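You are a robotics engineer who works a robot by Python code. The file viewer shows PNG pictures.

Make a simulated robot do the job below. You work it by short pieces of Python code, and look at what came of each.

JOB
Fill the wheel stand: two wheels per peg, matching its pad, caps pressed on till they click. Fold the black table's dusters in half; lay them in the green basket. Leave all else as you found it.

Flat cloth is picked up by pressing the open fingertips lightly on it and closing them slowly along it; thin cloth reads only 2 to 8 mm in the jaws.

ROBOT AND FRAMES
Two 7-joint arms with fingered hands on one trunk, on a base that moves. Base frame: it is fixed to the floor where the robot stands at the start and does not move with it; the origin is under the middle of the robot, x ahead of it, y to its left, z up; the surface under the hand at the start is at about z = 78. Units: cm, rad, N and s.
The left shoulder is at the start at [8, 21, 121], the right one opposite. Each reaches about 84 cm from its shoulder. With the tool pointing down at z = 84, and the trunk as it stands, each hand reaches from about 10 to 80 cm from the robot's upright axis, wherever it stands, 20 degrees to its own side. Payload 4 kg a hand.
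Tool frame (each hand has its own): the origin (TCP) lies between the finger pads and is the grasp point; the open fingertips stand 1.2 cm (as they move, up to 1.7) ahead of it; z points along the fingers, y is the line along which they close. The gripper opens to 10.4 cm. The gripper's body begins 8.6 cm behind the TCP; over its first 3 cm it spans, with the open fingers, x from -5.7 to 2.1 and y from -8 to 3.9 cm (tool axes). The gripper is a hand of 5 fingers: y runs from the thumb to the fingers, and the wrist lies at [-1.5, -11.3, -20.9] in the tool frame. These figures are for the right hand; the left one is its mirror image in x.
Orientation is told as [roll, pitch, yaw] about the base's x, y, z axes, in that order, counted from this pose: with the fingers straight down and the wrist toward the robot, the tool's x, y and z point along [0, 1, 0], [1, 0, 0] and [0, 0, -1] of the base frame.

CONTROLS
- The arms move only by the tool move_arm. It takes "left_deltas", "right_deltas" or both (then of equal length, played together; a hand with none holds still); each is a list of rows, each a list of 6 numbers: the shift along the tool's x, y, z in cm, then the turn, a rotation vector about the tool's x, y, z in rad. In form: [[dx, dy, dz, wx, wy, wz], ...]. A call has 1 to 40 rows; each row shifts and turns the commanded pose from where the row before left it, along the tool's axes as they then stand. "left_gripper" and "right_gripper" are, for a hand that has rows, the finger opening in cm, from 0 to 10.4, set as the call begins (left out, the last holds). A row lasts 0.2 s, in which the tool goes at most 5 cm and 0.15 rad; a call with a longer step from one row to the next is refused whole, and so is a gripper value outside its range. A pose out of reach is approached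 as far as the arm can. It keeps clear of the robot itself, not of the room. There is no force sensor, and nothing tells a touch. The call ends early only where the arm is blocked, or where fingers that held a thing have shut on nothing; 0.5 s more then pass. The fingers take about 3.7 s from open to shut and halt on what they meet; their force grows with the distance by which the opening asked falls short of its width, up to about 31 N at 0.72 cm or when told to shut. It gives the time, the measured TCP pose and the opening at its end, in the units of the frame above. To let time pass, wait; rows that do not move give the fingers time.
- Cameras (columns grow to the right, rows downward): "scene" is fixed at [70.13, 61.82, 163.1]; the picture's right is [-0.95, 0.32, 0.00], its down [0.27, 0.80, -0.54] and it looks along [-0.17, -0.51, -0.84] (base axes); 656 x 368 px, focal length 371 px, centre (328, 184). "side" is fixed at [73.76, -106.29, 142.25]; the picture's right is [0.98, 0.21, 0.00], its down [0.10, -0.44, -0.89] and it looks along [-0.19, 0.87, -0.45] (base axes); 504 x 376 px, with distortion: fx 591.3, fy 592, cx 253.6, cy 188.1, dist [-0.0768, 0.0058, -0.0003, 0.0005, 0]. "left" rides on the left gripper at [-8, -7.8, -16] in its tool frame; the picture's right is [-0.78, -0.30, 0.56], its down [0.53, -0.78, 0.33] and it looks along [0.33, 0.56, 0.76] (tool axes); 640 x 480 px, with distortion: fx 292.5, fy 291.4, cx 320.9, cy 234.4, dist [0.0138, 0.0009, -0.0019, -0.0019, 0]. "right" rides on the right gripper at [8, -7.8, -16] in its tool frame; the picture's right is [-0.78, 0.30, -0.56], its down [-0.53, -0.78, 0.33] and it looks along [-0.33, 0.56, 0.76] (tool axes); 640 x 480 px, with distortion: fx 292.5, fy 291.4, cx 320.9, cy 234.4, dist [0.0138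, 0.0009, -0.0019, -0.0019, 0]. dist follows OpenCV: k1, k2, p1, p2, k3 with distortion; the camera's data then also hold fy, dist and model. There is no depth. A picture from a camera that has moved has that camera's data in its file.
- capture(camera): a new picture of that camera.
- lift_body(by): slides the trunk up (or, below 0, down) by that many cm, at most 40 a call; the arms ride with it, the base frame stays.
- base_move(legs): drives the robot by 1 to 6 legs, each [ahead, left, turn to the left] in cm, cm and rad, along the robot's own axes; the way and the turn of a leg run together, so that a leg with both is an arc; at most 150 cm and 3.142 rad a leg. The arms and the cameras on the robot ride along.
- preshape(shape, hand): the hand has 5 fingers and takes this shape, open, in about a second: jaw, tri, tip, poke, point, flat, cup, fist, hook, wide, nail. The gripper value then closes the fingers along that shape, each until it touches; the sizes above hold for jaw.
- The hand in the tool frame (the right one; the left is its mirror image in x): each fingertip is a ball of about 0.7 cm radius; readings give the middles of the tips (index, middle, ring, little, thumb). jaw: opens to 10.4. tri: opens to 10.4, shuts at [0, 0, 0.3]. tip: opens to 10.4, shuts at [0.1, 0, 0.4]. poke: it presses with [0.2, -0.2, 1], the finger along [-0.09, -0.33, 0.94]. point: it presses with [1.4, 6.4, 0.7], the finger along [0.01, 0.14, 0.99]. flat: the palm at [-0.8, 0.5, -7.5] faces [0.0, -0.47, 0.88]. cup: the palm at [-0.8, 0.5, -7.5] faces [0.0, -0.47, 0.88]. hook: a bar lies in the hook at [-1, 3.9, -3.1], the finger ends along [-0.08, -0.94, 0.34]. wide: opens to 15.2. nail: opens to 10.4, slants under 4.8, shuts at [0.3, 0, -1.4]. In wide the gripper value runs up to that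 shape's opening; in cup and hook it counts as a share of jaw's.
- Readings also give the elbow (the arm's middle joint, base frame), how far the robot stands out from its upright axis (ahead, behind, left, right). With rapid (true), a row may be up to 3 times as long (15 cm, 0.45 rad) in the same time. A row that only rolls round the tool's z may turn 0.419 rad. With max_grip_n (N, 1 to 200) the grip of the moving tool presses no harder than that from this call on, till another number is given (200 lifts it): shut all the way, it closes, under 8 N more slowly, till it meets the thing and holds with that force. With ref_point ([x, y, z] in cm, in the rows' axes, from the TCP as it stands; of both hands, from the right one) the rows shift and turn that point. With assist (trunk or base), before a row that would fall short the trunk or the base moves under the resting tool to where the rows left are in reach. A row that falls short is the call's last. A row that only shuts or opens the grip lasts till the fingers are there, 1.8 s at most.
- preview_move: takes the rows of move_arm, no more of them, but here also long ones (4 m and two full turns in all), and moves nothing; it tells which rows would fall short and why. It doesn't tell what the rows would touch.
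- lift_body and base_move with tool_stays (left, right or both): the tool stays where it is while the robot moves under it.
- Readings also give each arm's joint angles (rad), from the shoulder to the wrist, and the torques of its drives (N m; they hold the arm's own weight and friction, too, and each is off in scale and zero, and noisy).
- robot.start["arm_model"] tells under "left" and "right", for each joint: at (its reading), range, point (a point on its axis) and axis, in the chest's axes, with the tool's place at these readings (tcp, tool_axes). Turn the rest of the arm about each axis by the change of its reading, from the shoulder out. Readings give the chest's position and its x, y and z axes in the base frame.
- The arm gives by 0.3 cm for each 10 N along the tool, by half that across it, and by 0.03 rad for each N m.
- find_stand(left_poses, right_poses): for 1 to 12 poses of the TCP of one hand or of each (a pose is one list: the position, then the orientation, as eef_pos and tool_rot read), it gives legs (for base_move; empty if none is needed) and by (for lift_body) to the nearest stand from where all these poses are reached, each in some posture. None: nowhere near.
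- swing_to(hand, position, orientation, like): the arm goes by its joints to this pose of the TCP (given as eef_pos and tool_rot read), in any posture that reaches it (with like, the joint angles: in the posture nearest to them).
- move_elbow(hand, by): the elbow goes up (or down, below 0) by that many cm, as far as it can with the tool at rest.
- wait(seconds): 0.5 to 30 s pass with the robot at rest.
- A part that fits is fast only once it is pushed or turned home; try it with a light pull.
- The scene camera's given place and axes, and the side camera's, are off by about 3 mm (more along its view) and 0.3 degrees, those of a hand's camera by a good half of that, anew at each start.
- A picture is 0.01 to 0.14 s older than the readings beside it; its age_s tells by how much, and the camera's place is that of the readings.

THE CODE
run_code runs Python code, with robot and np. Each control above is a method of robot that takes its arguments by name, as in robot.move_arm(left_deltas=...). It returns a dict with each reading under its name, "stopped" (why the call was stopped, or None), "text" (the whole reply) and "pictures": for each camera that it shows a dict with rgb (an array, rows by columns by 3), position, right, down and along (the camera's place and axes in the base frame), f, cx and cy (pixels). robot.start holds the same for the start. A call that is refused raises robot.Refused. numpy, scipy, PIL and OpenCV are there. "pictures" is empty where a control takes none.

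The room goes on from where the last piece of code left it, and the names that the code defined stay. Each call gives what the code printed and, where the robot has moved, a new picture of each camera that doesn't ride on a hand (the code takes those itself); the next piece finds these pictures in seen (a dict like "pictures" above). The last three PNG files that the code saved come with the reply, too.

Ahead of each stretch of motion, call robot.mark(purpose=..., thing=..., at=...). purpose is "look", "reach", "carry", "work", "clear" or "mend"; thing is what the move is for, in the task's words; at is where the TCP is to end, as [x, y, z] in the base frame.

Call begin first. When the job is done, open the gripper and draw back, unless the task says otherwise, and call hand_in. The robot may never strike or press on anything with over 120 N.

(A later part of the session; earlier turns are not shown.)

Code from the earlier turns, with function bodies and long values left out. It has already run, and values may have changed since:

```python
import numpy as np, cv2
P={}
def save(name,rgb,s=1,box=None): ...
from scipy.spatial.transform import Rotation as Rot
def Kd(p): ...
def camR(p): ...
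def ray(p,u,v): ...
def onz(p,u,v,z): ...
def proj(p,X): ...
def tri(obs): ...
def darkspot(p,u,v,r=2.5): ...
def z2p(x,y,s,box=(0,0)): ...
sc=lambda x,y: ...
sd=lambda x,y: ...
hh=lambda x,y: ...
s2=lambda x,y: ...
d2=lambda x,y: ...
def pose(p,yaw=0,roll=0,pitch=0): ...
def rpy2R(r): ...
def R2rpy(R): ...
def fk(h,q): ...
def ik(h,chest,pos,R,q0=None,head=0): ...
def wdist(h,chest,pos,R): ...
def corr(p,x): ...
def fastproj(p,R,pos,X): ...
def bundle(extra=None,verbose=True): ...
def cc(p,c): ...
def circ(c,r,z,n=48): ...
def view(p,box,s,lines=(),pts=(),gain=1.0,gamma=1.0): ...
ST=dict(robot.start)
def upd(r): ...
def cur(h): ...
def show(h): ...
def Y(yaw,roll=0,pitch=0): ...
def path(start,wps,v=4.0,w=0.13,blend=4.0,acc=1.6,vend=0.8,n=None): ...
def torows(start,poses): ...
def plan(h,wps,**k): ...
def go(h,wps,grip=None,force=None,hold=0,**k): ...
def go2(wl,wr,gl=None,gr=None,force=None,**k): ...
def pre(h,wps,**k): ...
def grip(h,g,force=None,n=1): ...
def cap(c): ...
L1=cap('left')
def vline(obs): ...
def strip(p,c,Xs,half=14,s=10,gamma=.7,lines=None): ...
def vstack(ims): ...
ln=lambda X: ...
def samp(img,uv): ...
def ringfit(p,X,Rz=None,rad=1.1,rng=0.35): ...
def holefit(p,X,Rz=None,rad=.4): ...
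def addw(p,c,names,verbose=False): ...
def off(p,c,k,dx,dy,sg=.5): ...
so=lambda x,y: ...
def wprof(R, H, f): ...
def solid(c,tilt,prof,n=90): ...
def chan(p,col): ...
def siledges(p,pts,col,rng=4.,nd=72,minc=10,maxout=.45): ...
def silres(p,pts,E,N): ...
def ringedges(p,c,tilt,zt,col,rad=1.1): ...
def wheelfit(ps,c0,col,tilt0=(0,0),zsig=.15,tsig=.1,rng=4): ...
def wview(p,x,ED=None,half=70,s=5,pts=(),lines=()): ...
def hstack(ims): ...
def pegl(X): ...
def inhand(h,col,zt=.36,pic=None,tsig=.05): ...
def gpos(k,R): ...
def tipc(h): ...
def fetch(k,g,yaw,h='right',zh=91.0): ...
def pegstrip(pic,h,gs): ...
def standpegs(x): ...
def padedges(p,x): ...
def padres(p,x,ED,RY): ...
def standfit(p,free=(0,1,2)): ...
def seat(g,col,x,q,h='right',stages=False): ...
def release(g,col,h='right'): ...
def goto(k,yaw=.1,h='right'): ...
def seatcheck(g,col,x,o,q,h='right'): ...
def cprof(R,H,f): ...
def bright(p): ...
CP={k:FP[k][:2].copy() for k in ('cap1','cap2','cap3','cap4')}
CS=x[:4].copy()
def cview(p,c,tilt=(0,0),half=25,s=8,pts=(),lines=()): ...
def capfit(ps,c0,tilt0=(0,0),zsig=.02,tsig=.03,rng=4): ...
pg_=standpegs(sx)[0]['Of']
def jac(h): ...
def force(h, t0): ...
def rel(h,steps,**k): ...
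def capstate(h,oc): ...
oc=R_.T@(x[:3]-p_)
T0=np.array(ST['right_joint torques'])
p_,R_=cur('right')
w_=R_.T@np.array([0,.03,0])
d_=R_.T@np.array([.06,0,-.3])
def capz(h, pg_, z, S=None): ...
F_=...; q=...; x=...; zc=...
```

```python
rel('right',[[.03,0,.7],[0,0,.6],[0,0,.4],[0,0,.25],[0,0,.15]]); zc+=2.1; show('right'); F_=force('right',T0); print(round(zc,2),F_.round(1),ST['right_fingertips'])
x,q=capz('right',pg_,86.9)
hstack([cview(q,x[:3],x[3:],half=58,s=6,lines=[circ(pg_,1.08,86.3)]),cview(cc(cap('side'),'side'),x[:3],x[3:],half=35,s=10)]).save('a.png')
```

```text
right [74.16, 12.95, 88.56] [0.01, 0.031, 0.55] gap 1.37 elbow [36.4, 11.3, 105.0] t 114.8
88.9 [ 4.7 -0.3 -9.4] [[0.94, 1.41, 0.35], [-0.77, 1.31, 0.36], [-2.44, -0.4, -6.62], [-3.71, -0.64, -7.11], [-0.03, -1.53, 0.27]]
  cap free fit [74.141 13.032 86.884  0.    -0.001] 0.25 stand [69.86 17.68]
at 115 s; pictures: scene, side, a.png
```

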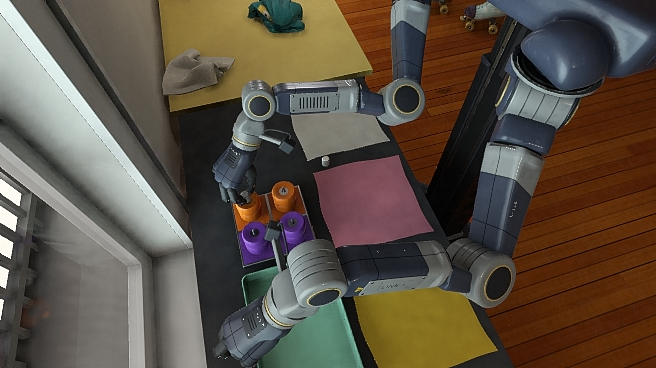

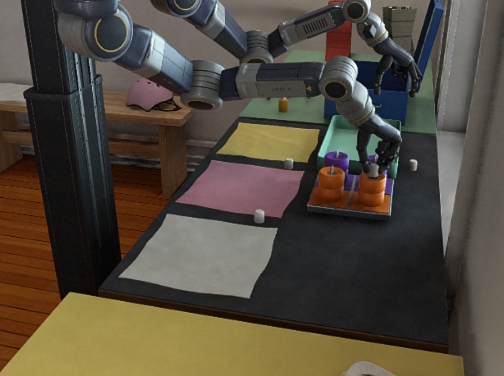

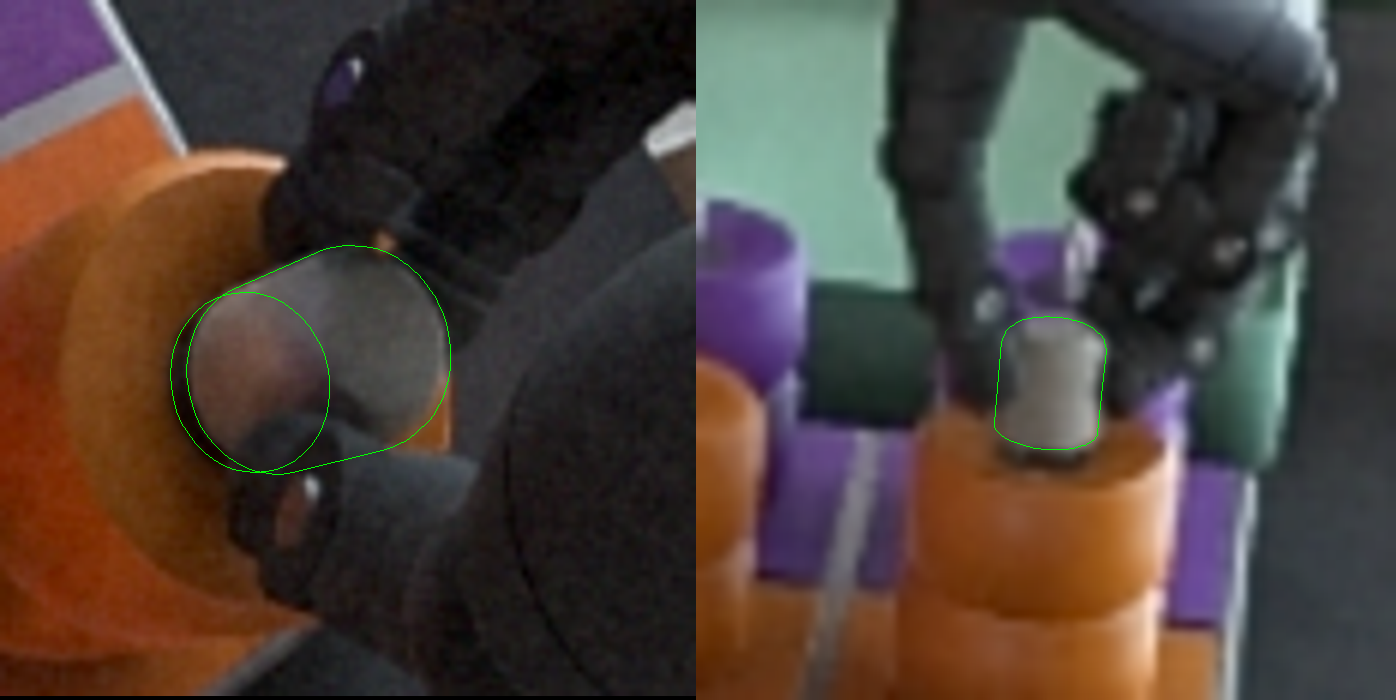

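```python
def caprelease(h):
    p_,_=cur(h); robot.mark(purpose='clear',thing='cap',at=[p_[0],p_[1],93.5]); grip(h,4.0)
def capwps(h,k,yaw,zup=93.5):
    p_,R_=cur(h); Rc=Y(yaw); g=np.r_[CP[k]+(Rc@[0,.03,0])[:2],79.75]
    d=g[:2]-p_[:2]; L=np.linalg.norm(d); m=p_[:2]+d/L*(L-3)
    return [([p_[0],p_[1],zup],Y(R2rpy(R_)[2])),([m[0],m[1],zup-1],Rc),([g[0],g[1],85],Rc),(g,Rc)],g
def capcheck(h,k):
    q=cc(cap(h),h); x,m,ED=capfit([q],np.r_[CP[k],CS[3]],tsig=.005); p_,R_=cur(h); o=R_.T@(x[:3]-p_); print('  cap in tool',o.round(2),round(m,2)); return x,o,q
caprelease('right')
wps,g=capwps('right','cap1',.5)
r=pre('right',wps); assert r['text'].startswith('every')
robot.mark(purpose='reach',thing='cap',at=g.tolist())
go('right',wps,blend=3.5)
x,o,q=capcheck('right','cap1')
hstack([cview(q,x[:3],x[3:],half=70,s=5),cview(cc(cap('side'),'side'),np.r_[pg_,86.88],half=35,s=10)]).save('a.png')
```

```text
right [74.05, 13.04, 88.99] [0.012, 0.03, 0.552] gap 4.07 elbow [36.5, 11.3, 105.1] t 116.3
  tips [[0.91, 2.76, 0.39], [-0.88, 2.77, 0.4], [-2.58, -0.67, -5.63], [-3.59, -0.77, -6.33], [0.03, -2.81, 0.28]]
every row is in reach
right fingertips at the last pose, as now bent (base frame): [[52.9, 5.4, 79.2], [53.7, 3.8, 79.2], [51.5, 0.8, 85.2], [51.9, -0.2, 85.9], [48.5, 2.0, 79.3]]
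right [50.86, 3.21, 79.7] [0.0, 0.002, 0.501] gap 4.07 elbow [18.6, -21.8, 93.6] t 120.0
  cap in tool [-0.07  0.01  1.66] 0.31
at 120 s; pictures: scene, side, a.png
```

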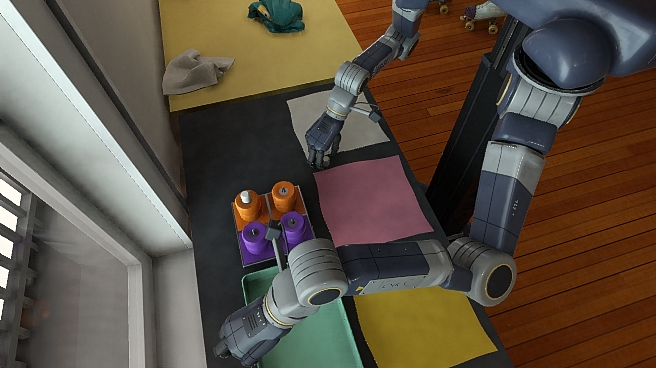

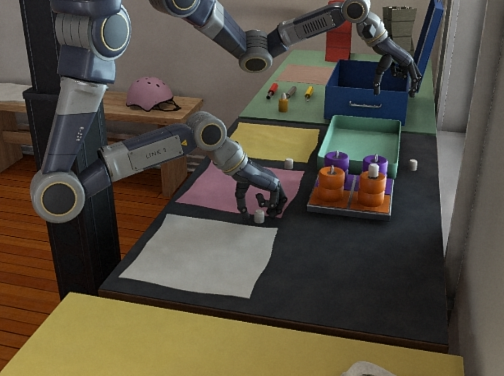

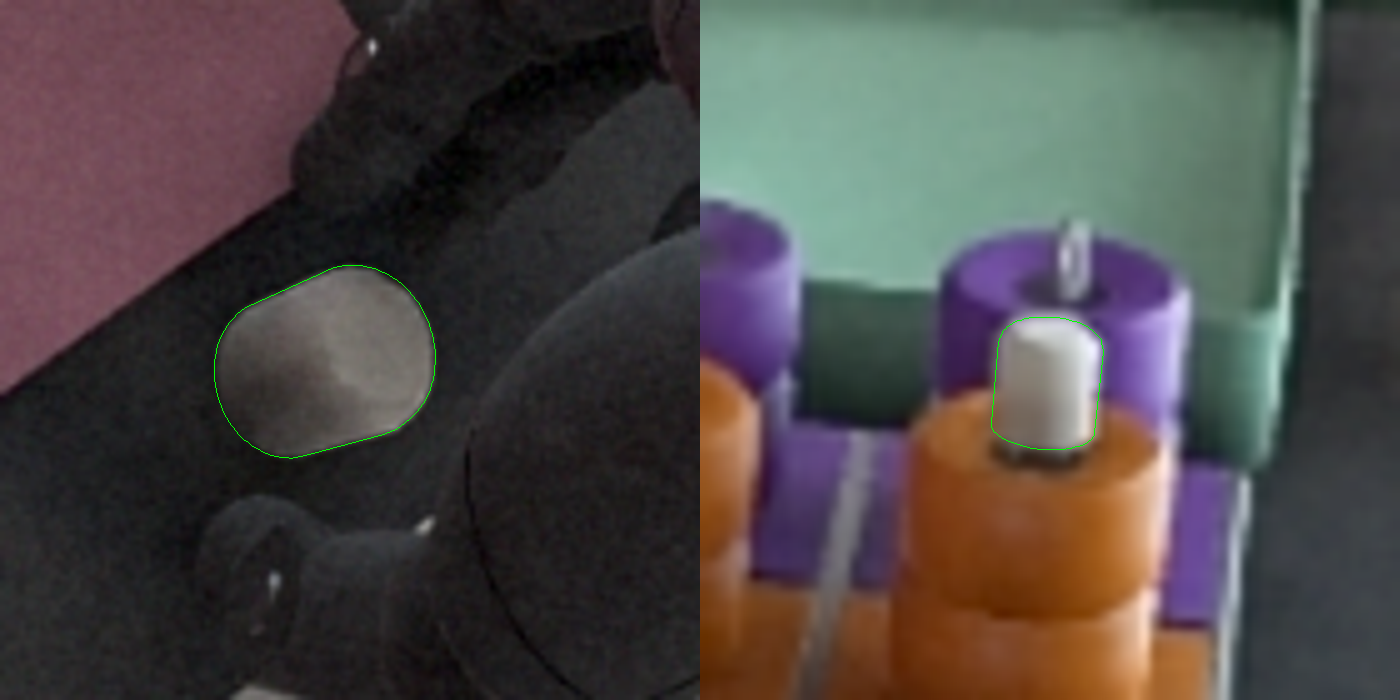

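```python
def capfetch(h,k,g,yaw,guess):
    grip(h,0,force=20); assert 1.0<ST[h+'_finger_gap']<2.2
    x,o,q=capcheck(h,k)
    p_,R_=cur(h); Rc=Y(yaw); t=np.array(guess)-(Rc@o)[:2]
    d=t-p_[:2]; L=np.linalg.norm(d); m=p_[:2]+d/L*max(0,min(3,L-13))
    wps=[([p_[0],p_[1],86],Y(R2rpy(R_)[2])),([m[0],m[1],93.3],Y(R2rpy(R_)[2])),([t[0],t[1],93],Rc),([t[0],t[1],90.9],Rc)]
    r=robot.preview_move(**{h+'_deltas':plan(h,wps,blend=3)}); assert r['text'].startswith('every row'),r['text']
    robot.mark(purpose='carry',thing='cap',at=[t[0],t[1],88.55])
    go(h,wps,blend=3)
    q=cc(cap(h),h); qs=cc(cap('side'),'side'); p_,R_=cur(h)
    x,m,ED=capfit([q],p_+R_@o,tsig=.05); print('  cap',x.round(3),round(m,2),(R_.T@(x[:3]-p_)).round(2))
    sx,n,m=standfit(q,(0,1)); pg_=standpegs(sx)[0][g]; print('  stand',sx[:2].round(2),n,round(m,3),'peg',pg_.round(2))
    xw,m,_=wheelfit([q],np.r_[pg_,85.15],g[0],zsig=.02,tsig=.005); print('  top wheel',xw.round(2),round(m,2))
    hstack([cview(q,x[:3],x[3:],half=58,s=6,pts=[np.r_[pg_,88]],lines=[circ(pg_,1.08,86.3)]),cview(qs,x[:3],x[3:],half=35,s=10,pts=[np.r_[pg_,88]])]).save('a.png')
    return x,pg_,xw
x,pg_,xw=capfetch('right','cap1','On',.5,[65.2,13.33])
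```

```text
right [50.93, 3.32, 79.69] [0.0, 0.002, 0.501] gap 1.03 elbow [18.7, -21.7, 93.5] t 122.7
  tips [[1.02, 0.99, 0.36], [-0.9, 1.36, 0.5], [-2.46, -0.56, -6.5], [-3.63, -0.59, -7.07], [-0.08, -1.64, 0.32]]
  cap in tool [-0.26 -0.17  1.65] 0.34
right [65.24, 13.61, 90.92] [0.002, -0.002, 0.497] gap 1.03 elbow [30.9, 2.9, 95.3] t 125.2
  cap [65.257 13.28  89.273 -0.005 -0.004] 0.23 [-0.3  -0.15  1.65]
  stand [69.84 17.66] 89 0.02 peg [65.2  13.31]
  top wheel [65.13 13.37 85.15  0.    0.  ] 0.05
at 125 s; pictures: scene, side, a.png
```

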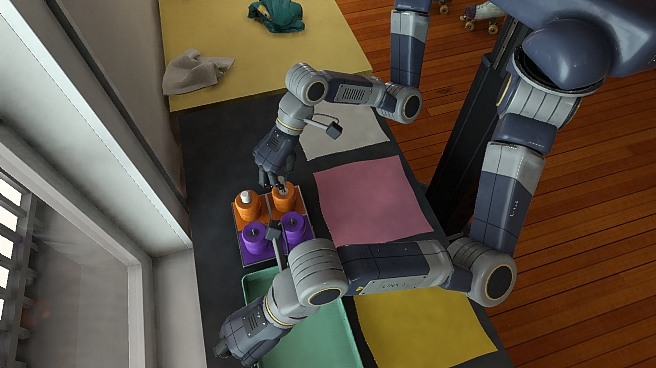

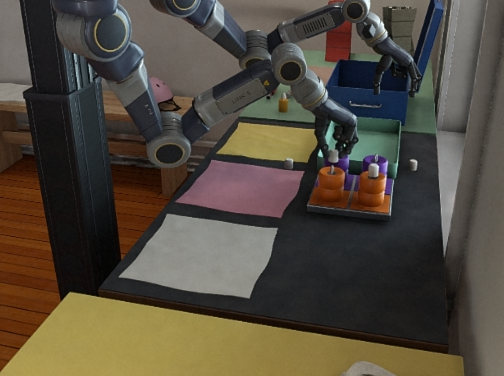

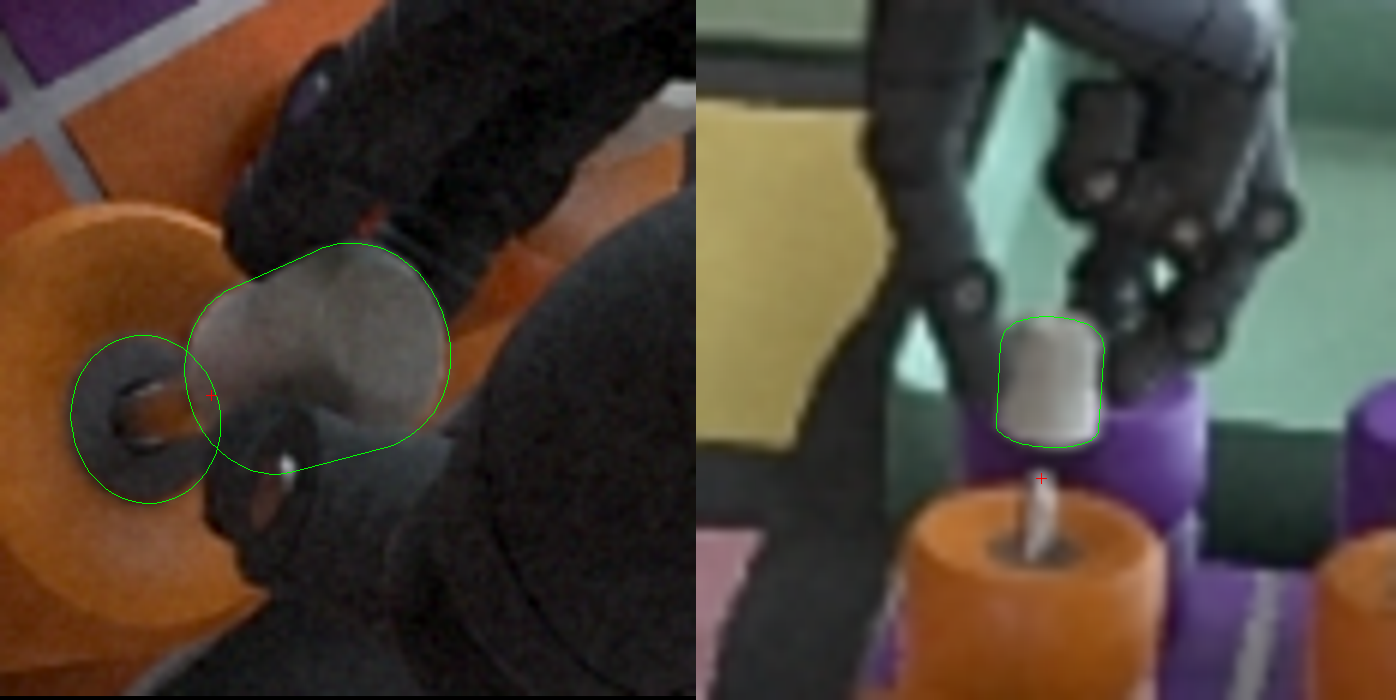

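```python
def cappress(h,x,pg_,deep=1.6,pull=.3):
    p_,R_=cur(h); dz=p_[2]-x[2]; oc=R_.T@(x[:3]-p_); d=pg_-x[:2]; assert np.linalg.norm(d)<.4
    robot.mark(purpose='work',thing='cap',at=[p_[0]+d[0],p_[1]+d[1],86.88+dz])
    T0=np.array(ST[h+'_joint torques'])
    drop=x[2]-87.2
    rel(h,[[d[0],d[1],-drop*.22],[0,0,-drop*.28],[0,0,-drop*.27],[0,0,-drop*.23]]); zc=p_[2]-drop; show(h)
    F_=force(h,T0); print('  on tip: cmd',round(zc,2),F_.round(1)); x2,q=capstate(h,oc)
    if cur(h)[0][2]-zc>.25: print('RESISTS EARLY'); return False
    T0=np.array(ST[h+'_joint torques'])
    dd=zc-(86.88+dz-deep); rel(h,[[0,0,-dd/5]]*5); zc-=dd; show(h); print('  pressed: cmd',round(zc,2),force(h,T0).round(1))
    xa,q=capz(h,pg_,86.88)
    up=deep+pull; rel(h,[[0,0,up*f] for f in (.36,.3,.2,.14)]); zc+=up; show(h); print('  pulled: cmd',round(zc,2),force(h,T0).round(1))
    xb,q=capz(h,pg_,86.88)
    hstack([cview(q,xb[:3],xb[3:],half=58,s=6,lines=[circ(pg_,1.08,86.3)]),cview(cc(cap('side'),'side'),xb[:3],xb[3:],half=35,s=10)]).save('a.png')
    return xa[2],xb[2]
print(cappress('right',x,np.array([65.18,13.33])))
```

```text
right [65.12, 13.69, 88.86] [0.002, -0.002, 0.497] gap 1.03 elbow [30.0, 2.2, 94.7] t 126.4
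  on tip: cmd 88.85 [ 0.4  0.4 -0.7]
  cap [65.191 13.353 87.213 -0.027 -0.045] tool [-0.33 -0.1   1.65] fit 0.19 gap 1.03
right [65.25, 13.76, 87.99] [0.004, -0.016, 0.494] gap 1.18 elbow [29.7, 1.8, 94.4] t 127.8
  pressed: cmd 86.93 [-2.7 -3.5 20. ]
  cap free fit [65.125 13.305 86.848 -0.001  0.   ] 0.28 stand [69.83 17.66]
right [65.17, 13.67, 88.37] [0.002, 0.0, 0.496] gap 0.87 elbow [29.9, 1.9, 94.5] t 129.1
  pulled: cmd 88.83 [  0.    0.1 -12.8]
  cap free fit [65.132 13.331 86.867 -0.001 -0.001] 0.25 stand [69.84 17.67]
(np.float64(86.84784757930517), np.float64(86.86677687958539))
at 129 s; pictures: scene, side, a.png
```

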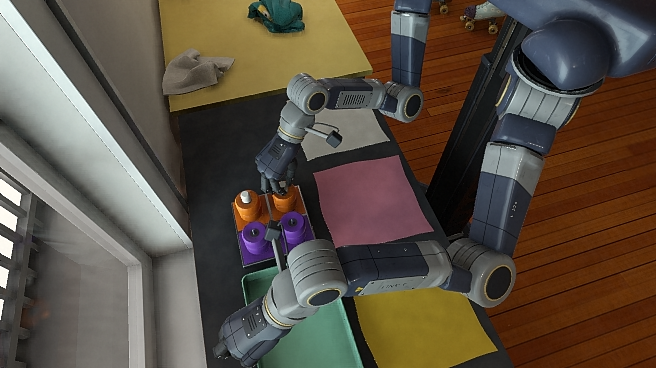

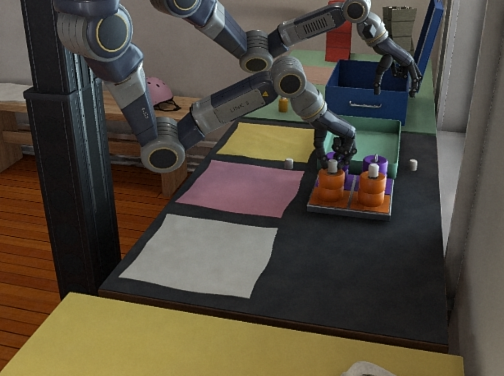

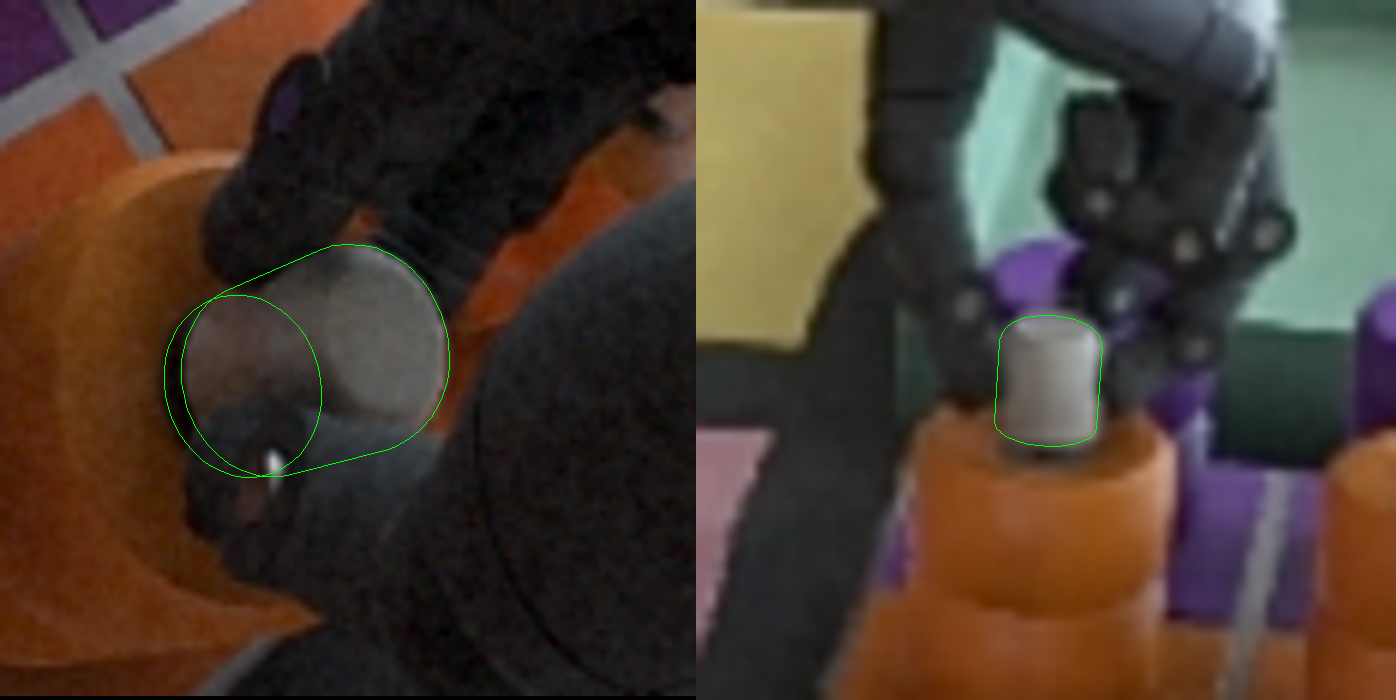

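```python
def rrect(cx,cy,th,a,b,r,z):
    pts=[]
    for (sx_,sy_,a0) in [(1,1,0),(-1,1,90),(-1,-1,180),(1,-1,270)]:
        for t in np.radians(np.linspace(a0,a0+90,7)): pts.append([sx_*(a-r)+r*np.cos(t),sy_*(b-r)+r*np.sin(t)])
        n=len(pts)
    pts=np.array(pts+[pts[0]]); out=[]
    for i in range(len(pts)-1): out+=list(np.linspace(pts[i],pts[i+1],6,endpoint=False))
    pts=np.array(out+[out[0]])
    M=np.array([[np.cos(th),-np.sin(th)],[np.sin(th),np.cos(th)]]); return np.c_[pts@M.T+[cx,cy],np.full(len(pts),z)]
BK=[70.55,46.2,-.03,10.2,16.2,1.8,82.9]
B=rrect(*BK)
view(cc(L1,'left'),(180,180,460,460),4,lines=[B],gamma=.8).save('a.png')
hstack([view(cc(P['side'],'side'),(305,105,425,195),6,lines=[B]),view(cc(P['scene'],'scene'),(225,240,375,368),5,lines=[B])]).save('b.png')
wps,g=capwps('left','cap4',.9); p_,R_=cur('left')
wl=[([g[0]+.3,g[1]+.5,88],Y(.9)),(g,Y(.9))]
pre('left',wl)
```

```text
every row is in reach
left fingertips at the last pose, as now bent (base frame): [[87.6, 40.9, 79.4], [86.2, 42.0, 79.4], [81.7, 39.0, 85.3], [80.8, 39.6, 86.0], [81.4, 34.5, 79.5]]
at 129 s; pictures: scene, side, a.png, b.png
```

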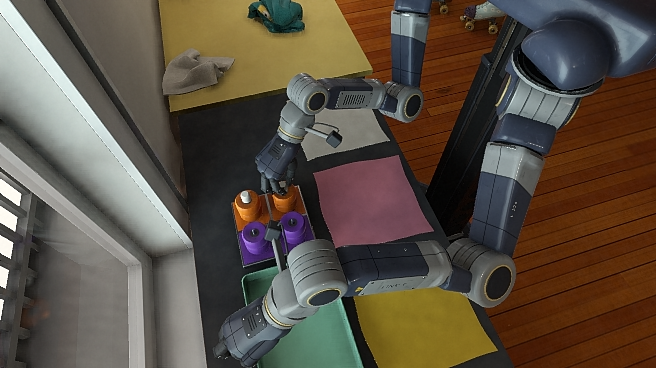

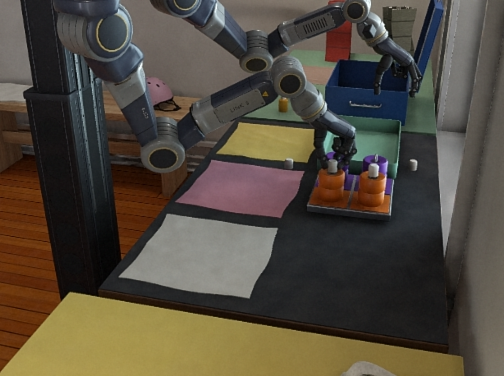

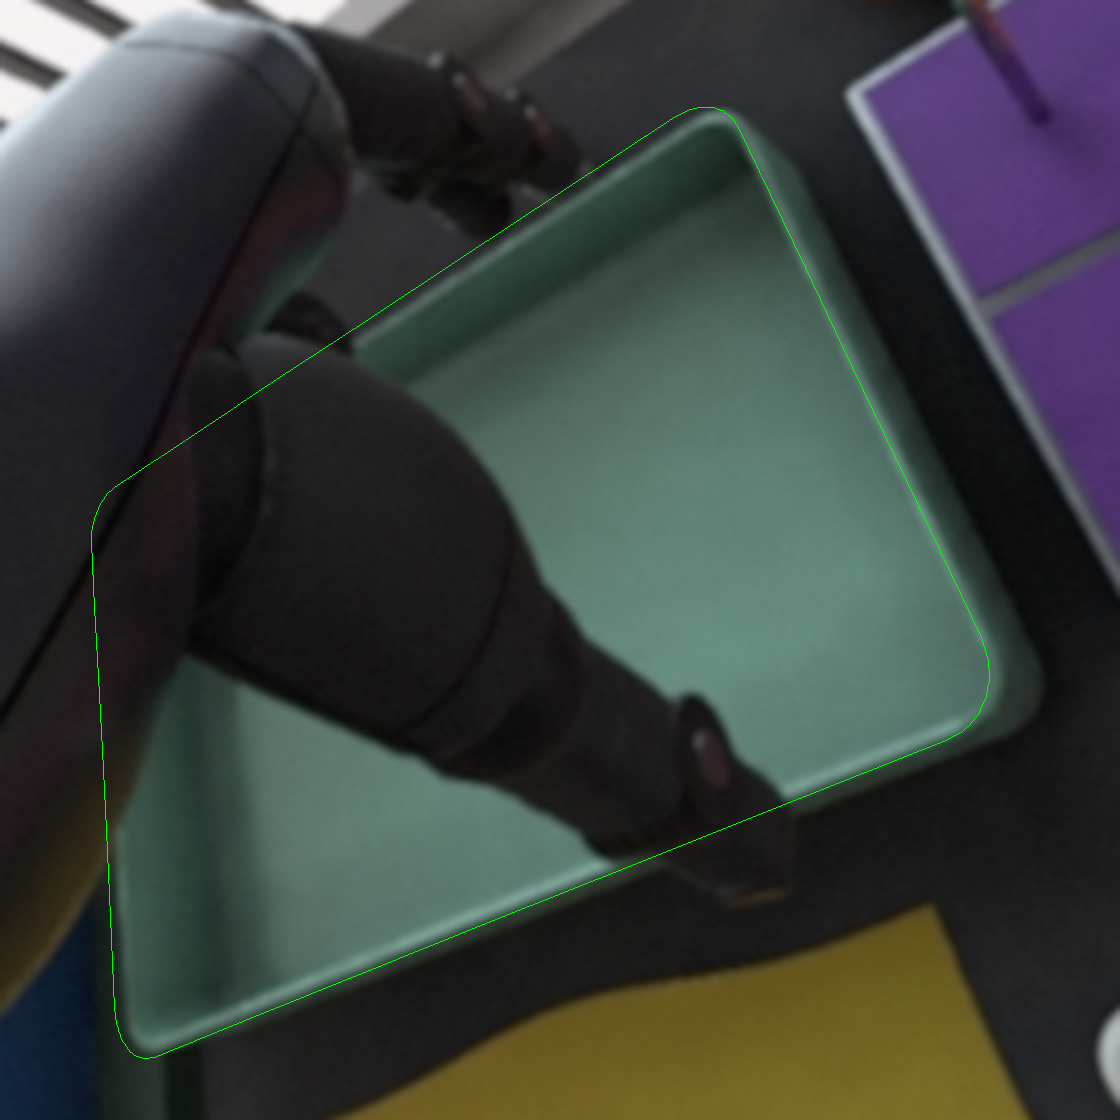

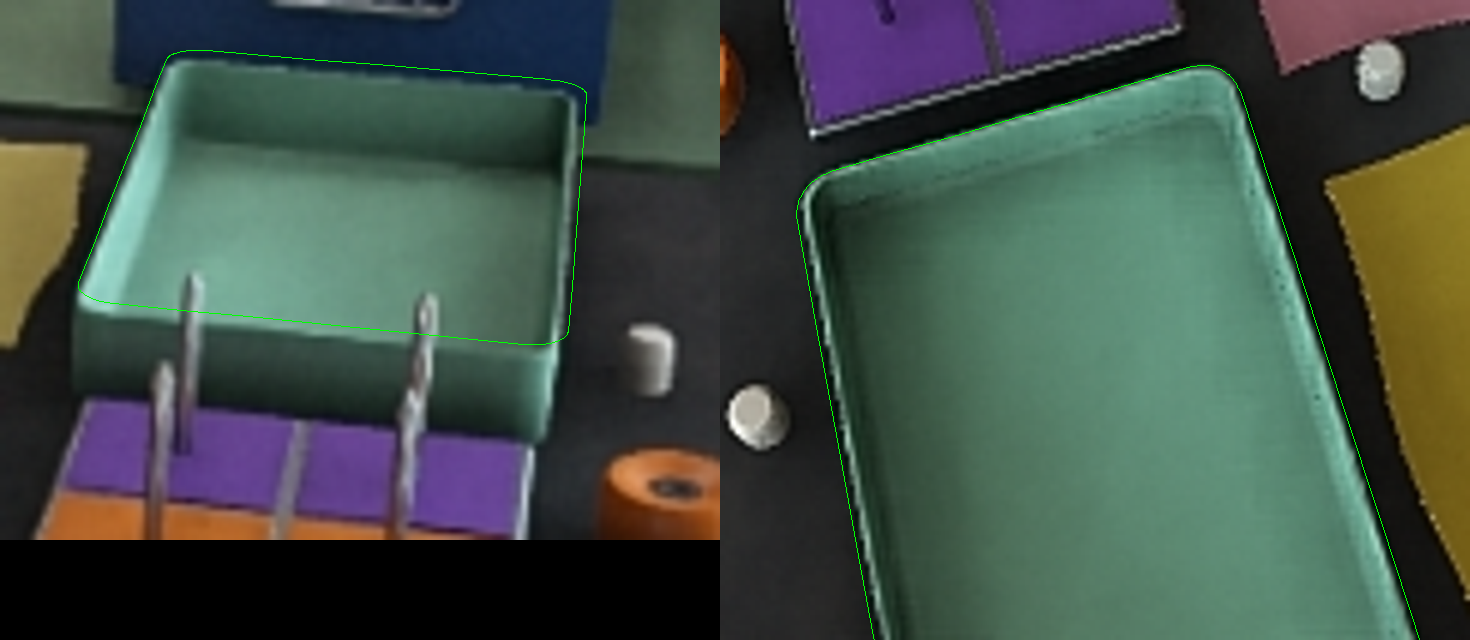

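```python
BK=[70.4,46.1,-.03,10.05,16.15,1.8,82.6]
caprelease('right')
p_,R_=cur('right')
wr=[([p_[0],p_[1],95],Y(.5)),([57,-13,96],Y(.2))]
wl=[([g[0]+.3,g[1]+.3,88.5],Y(.9)),(g,Y(.9))]
r=pre('right',wr); assert r['text'].startswith('every')
robot.mark(purpose='reach',thing='cap',at=g.tolist())
go2(wl,wr,gl=3.8,v=3.5)
x,o,q=capcheck('left','cap4')
hstack([cview(q,x[:3],x[3:],half=70,s=5),cview(cc(cap('side'),'side'),x[:3],half=35,s=10)]).save('a.png')
```

```text
right [65.18, 13.71, 88.86] [0.002, -0.003, 0.496] gap 3.95 elbow [30.1, 2.1, 94.7] t 130.7
  tips [[0.96, 2.76, 0.42], [-0.86, 2.69, 0.45], [-2.45, -0.71, -5.66], [-3.68, -0.85, -6.29], [0.0, -2.84, 0.3]]
every row is in reach
right fingertips at the last pose, as now bent (base frame): [[59.4, -11.7, 95.6], [59.8, -13.4, 95.6], [56.8, -15.7, 101.7], [56.9, -16.9, 102.3], [54.2, -13.7, 95.7]]
left [84.19, 38.0, 79.81] [-0.004, 0.002, 0.901] gap 3.76 elbow [46.9, 38.5, 103.1] t 134.1
right [57.03, -13.07, 95.99] [-0.002, 0.003, 0.204] gap 3.91 elbow [33.5, -2.1, 94.0] t 134.1
  cap in tool [ 0.13 -0.06  1.76] 0.18
at 134 s; pictures: scene, side, a.png
```

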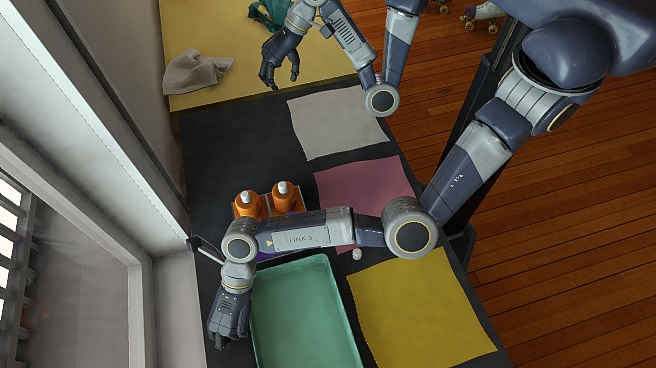

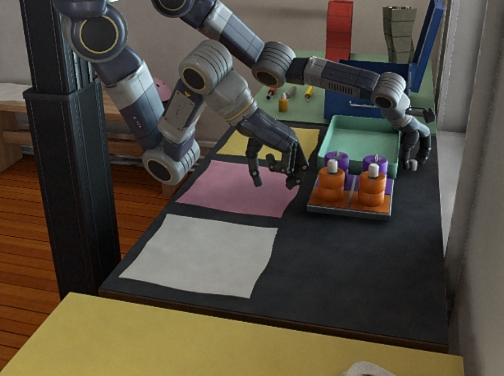

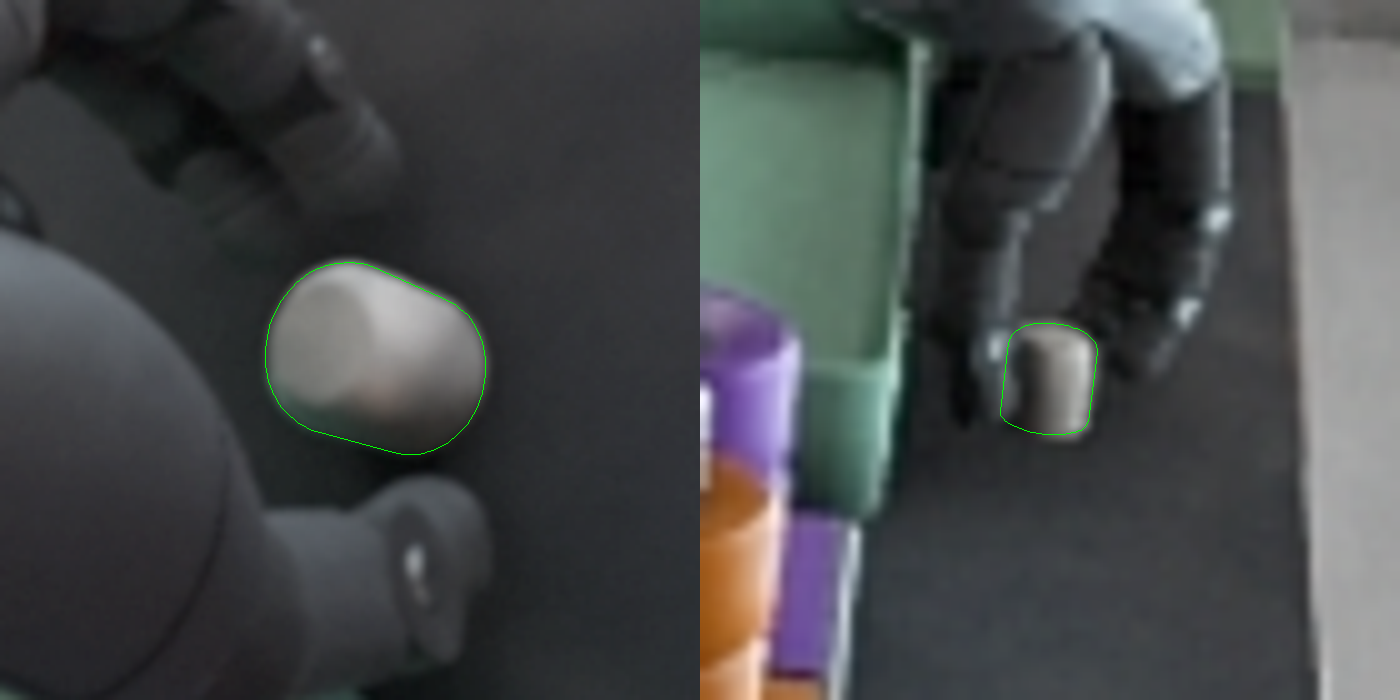

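```python
import types
_src_ok=True
def capfetch(h,k,g,yaw,guess):
    grip(h,0,force=20); assert .7<ST[h+'_finger_gap']<2.2
    x,o,q=capcheck(h,k)
    p_,R_=cur(h); Rc=Y(yaw); t=np.array(guess)-(Rc@o)[:2]
    d=t-p_[:2]; L=np.linalg.norm(d); m=p_[:2]+d/L*max(0,min(2,L-13))
    wps=[([p_[0],p_[1],88],Y(R2rpy(R_)[2])),([m[0],m[1],93.3],Y(R2rpy(R_)[2])),([t[0],t[1],93],Rc),([t[0],t[1],90.9],Rc)]
    r=robot.preview_move(**{h+'_deltas':plan(h,wps,blend=3)}); assert r['text'].startswith('every row'),r['text']
    robot.mark(purpose='carry',thing='cap',at=[t[0],t[1],88.55])
    go(h,wps,blend=3)
    q=cc(cap(h),h); qs=cc(cap('side'),'side'); p_,R_=cur(h)
    x,m,ED=capfit([q],p_+R_@o,tsig=.05); print('  cap',x.round(3),round(m,2),(R_.T@(x[:3]-p_)).round(2))
    sx,n,m=standfit(q,(0,1)); pg_=standpegs(sx)[0][g]; print('  stand',sx[:2].round(2),n,round(m,3),'peg',pg_.round(2))
    xw,m,_=wheelfit([q],np.r_[pg_,85.15],g[0],zsig=.02,tsig=.005); print('  top wheel',xw.round(2),round(m,2))
    hstack([cview(q,x[:3],x[3:],half=58,s=6,pts=[np.r_[pg_,88]],lines=[circ(pg_,1.08,86.3)]),cview(qs,x[:3],x[3:],half=35,s=10,pts=[np.r_[pg_,88]])]).save('a.png')
    return x,pg_,xw
x,pg_,xw=capfetch('left','cap4','Pf',.1,[74.47,22.08])
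```

```text
left [84.21, 38.04, 79.8] [-0.004, 0.002, 0.901] gap 1.6 elbow [46.9, 38.5, 103.2] t 136.0
  tips [[-0.87, 1.62, 0.41], [0.88, 1.57, 0.27], [2.45, -0.71, -6.06], [3.54, -0.79, -6.6], [-0.1, -1.31, 0.19]]
  cap in tool [0.14 0.27 1.75] 0.19
left [74.26, 21.85, 90.9] [0.0, 0.003, 0.105] gap 1.56 elbow [42.8, 41.3, 99.9] t 138.9
  cap [74.385 21.978 89.147 -0.006  0.08 ] 0.14 [0.11 0.14 1.75]
  stand [69.8  17.76] 105 0.012 peg [74.44 22.11]
  top wheel [74.39 22.07 85.15 -0.   -0.  ] 0.22
at 139 s; pictures: scene, side, a.png
```

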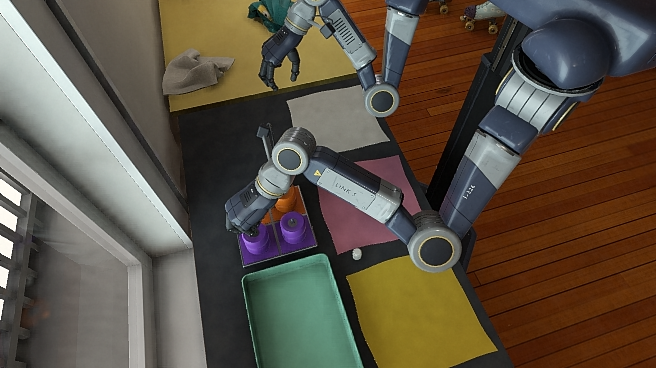

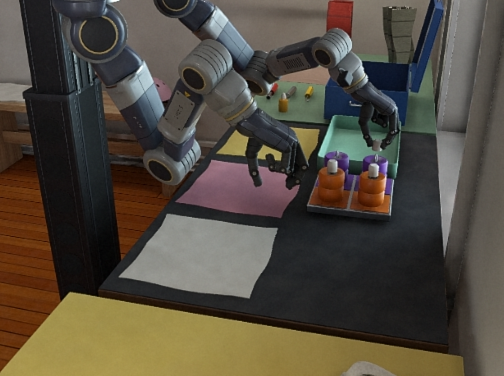

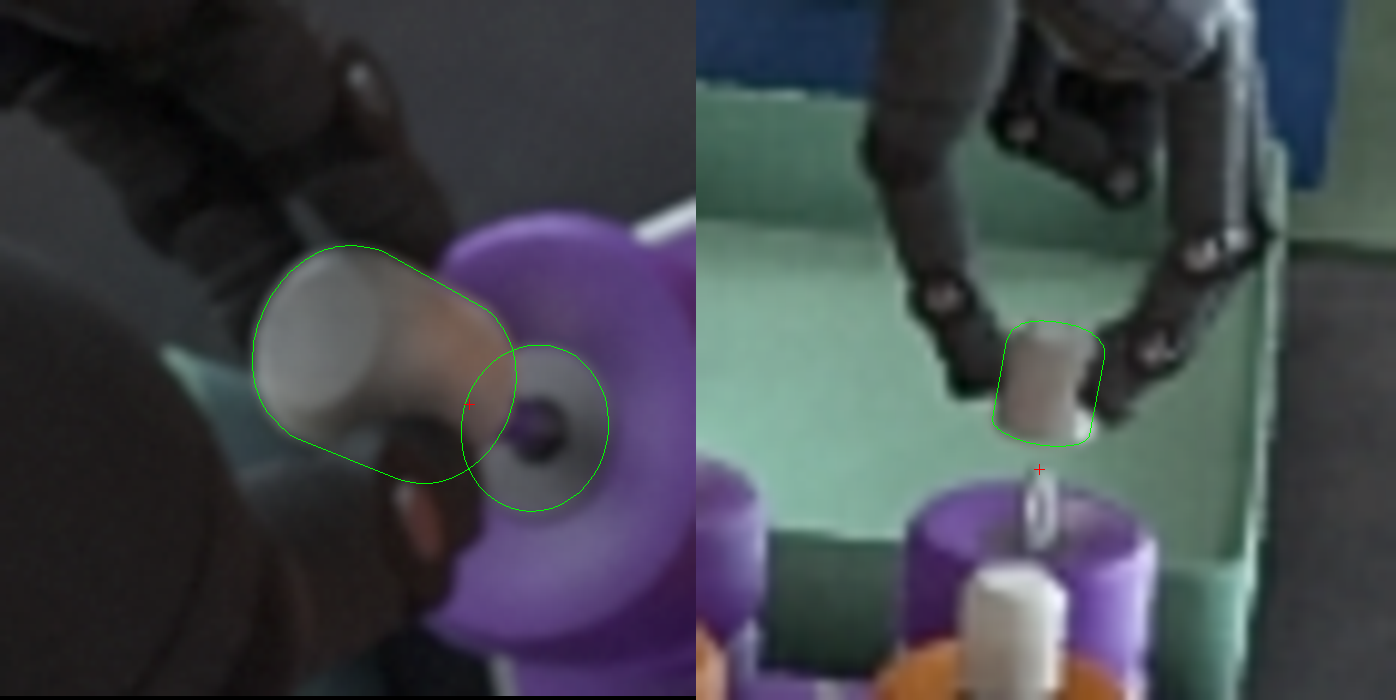

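```python
def cappress(h,x,pg_,deep=1.55,pull=.15):
    p_,R_=cur(h); oc=R_.T@(x[:3]-p_); d=pg_-x[:2]; assert np.linalg.norm(d)<.45
    tl=np.array([x[3],x[4],0.]); tl=tl if np.linalg.norm(tl)>.035 else tl*0
    Rn=Rot.from_rotvec(-tl).as_matrix()@R_; dz=-(Rn@oc)[2]
    robot.mark(purpose='work',thing='cap',at=(np.r_[pg_,86.88]-Rn@oc).tolist())
    T0=np.array(ST[h+'_joint torques'])
    zs=[x[2]-.35,88.4,88.0,87.6,87.2]
    poses=[(np.r_[pg_,z]-Rn@oc,Rn) for z in zs]
    upd(robot.move_arm(**{h+'_deltas':torows(cur(h),poses)})); zc=poses[-1][0][2]; show(h)
    F_=force(h,T0); print('  on tip: cmd',round(zc,2),F_.round(1)); x2,q=capstate(h,oc)
    if cur(h)[0][2]-zc>.25: print('RESISTS EARLY'); return False
    T0=np.array(ST[h+'_joint torques'])
    dd=zc-(86.88+dz-deep); rel(h,[[0,0,-dd/5]]*5); zc-=dd; show(h); print('  pressed: cmd',round(zc,2),force(h,T0).round(1))
    xa,q=capz(h,pg_,86.88)
    up=deep+pull; rel(h,[[0,0,up*f] for f in (.36,.3,.2,.14)]); zc+=up; show(h); print('  pulled: cmd',round(zc,2),force(h,T0).round(1))
    xb,q=capz(h,pg_,86.88)
    hstack([cview(q,xb[:3],xb[3:],half=58,s=6,lines=[circ(pg_,1.08,86.3)]),cview(cc(cap('side'),'side'),xb[:3],xb[3:],half=35,s=10)]).save('a.png')
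    return xa[2],xb[2]
x,m,_=capfit([cc(cap('left'),'left'),cc(cap('side'),'side')],x[:3],x[3:],zsig=.05,tsig=.2); print(x.round(3))
print(cappress('left',x,np.array([74.42,22.09])))
```

```text
[74.418 21.958 89.148 -0.019  0.064]
left [74.23, 21.98, 88.93] [0.012, -0.059, 0.105] gap 1.56 elbow [41.0, 41.2, 98.5] t 140.3
  on tip: cmd 88.94 [ 0.8  1.  -0.4]
  cap [74.526 22.134 87.193 -0.016 -0.012] tool [0.1  0.21 1.75] fit 0.17 gap 1.56
left [74.29, 21.97, 88.01] [0.009, -0.075, 0.105] gap 1.71 elbow [40.6, 41.4, 98.2] t 141.8
  pressed: cmd 87.07 [-1.7  0.4 16.4]
  cap free fit [74.428 22.127 86.881 -0.001 -0.001] 0.23 stand [69.8  17.78]
left [74.25, 22.0, 88.26] [0.012, -0.058, 0.105] gap 1.52 elbow [40.9, 41.4, 98.3] t 142.8
  pulled: cmd 88.77 [  2.   -0.3 -11.7]
  cap free fit [74.44  22.121 86.863 -0.001 -0.   ] 0.21 stand [69.81 17.76]
(np.float64(86.88058752546142), np.float64(86.86290868812672))
at 143 s; pictures: scene, side, a.png
```

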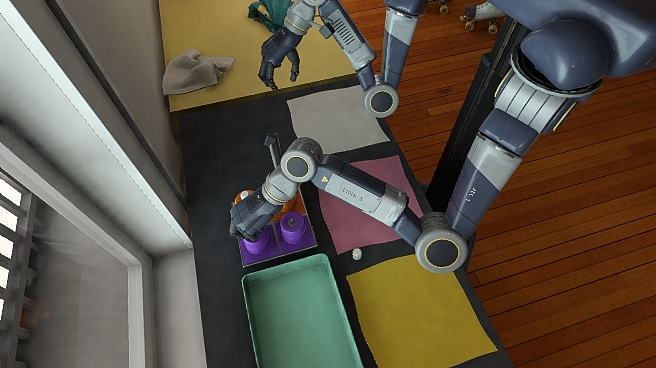

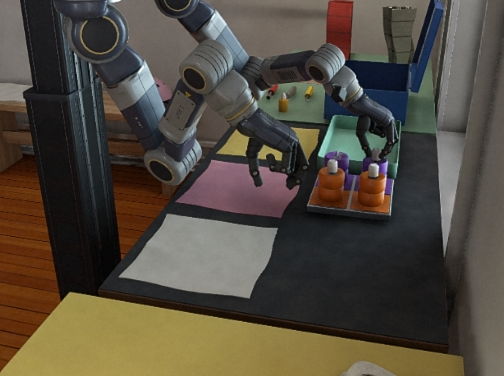

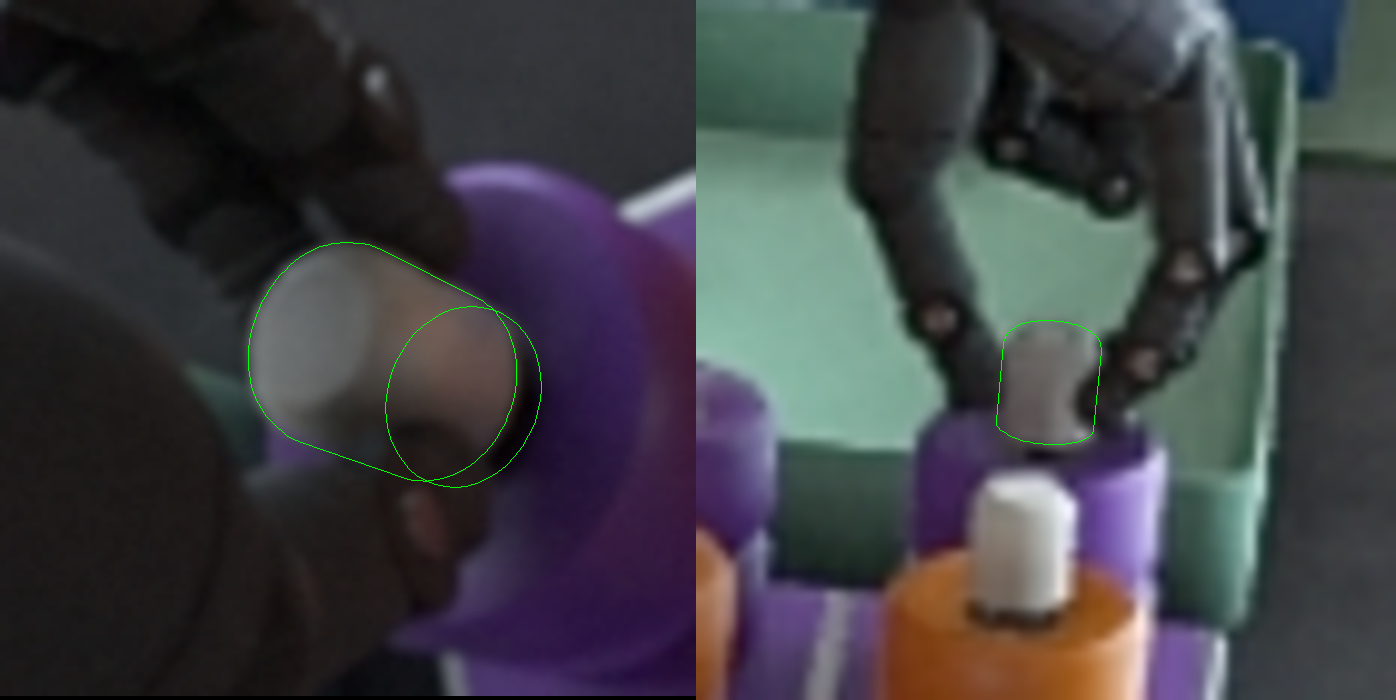

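```python
caprelease('left')
wps,g=capwps('left','cap2',-.4)
r=pre('left',wps); assert r['text'].startswith('every')
robot.mark(purpose='reach',thing='cap',at=g.tolist())
go('left',wps,blend=3.5)
x,o,q=capcheck('left','cap2')
cview(q,x[:3],x[3:],half=70,s=5).save('b.png')
assert np.linalg.norm(o[:2])<.25
x,pg_,xw=capfetch('left','cap2','Pn',-.3,[65.45,22.38])
x,m,_=capfit([cc(cap('left'),'left'),cc(cap('side'),'side')],x[:3],x[3:],zsig=.05,tsig=.2); print(x.round(3))
```

```text
left [74.22, 21.95, 88.82] [0.01, -0.063, 0.105] gap 3.99 elbow [41.0, 41.4, 98.5] t 144.2
  tips [[-0.92, 2.7, 0.41], [0.73, 2.67, 0.36], [2.54, -0.67, -5.58], [3.66, -0.67, -6.32], [0.03, -2.79, 0.3]]
every row is in reach
left fingertips at the last pose, as now bent (base frame): [[54.9, 30.1, 79.2], [55.6, 31.6, 79.3], [53.1, 34.5, 85.3], [53.6, 35.6, 86.0], [50.2, 33.0, 79.3]]
left [52.73, 31.89, 79.64] [0.0, -0.004, -0.402] gap 4.03 elbow [20.9, 17.9, 94.3] t 147.2
  cap in tool [ 0.03 -0.07  1.59] 0.17
left [52.75, 31.92, 79.72] [0.004, -0.005, -0.401] gap 1.18 elbow [20.9, 18.0, 94.2] t 149.8
  tips [[-0.94, 0.83, 0.41], [0.76, 1.02, 0.31], [2.52, -0.58, -6.46], [3.73, -0.66, -7.0], [-0.03, -1.91, 0.34]]
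  cap in tool [ 0.16 -0.34  1.67] 0.15
left [65.83, 22.16, 90.73] [-0.004, 0.007, -0.304] gap 1.06 elbow [35.3, 42.2, 95.5] t 152.2
  cap [65.553 22.415 89.058  0.058  0.002] 0.09 [ 0.17 -0.33  1.67]
  stand [69.85 17.77] 93 0.02 peg [65.49 22.42]
  top wheel [65.48 22.39 85.15 -0.   -0.  ] 0.24
[65.555 22.425 89.06   0.066  0.003]
at 152 s; pictures: scene, side, b.png, a.png
```

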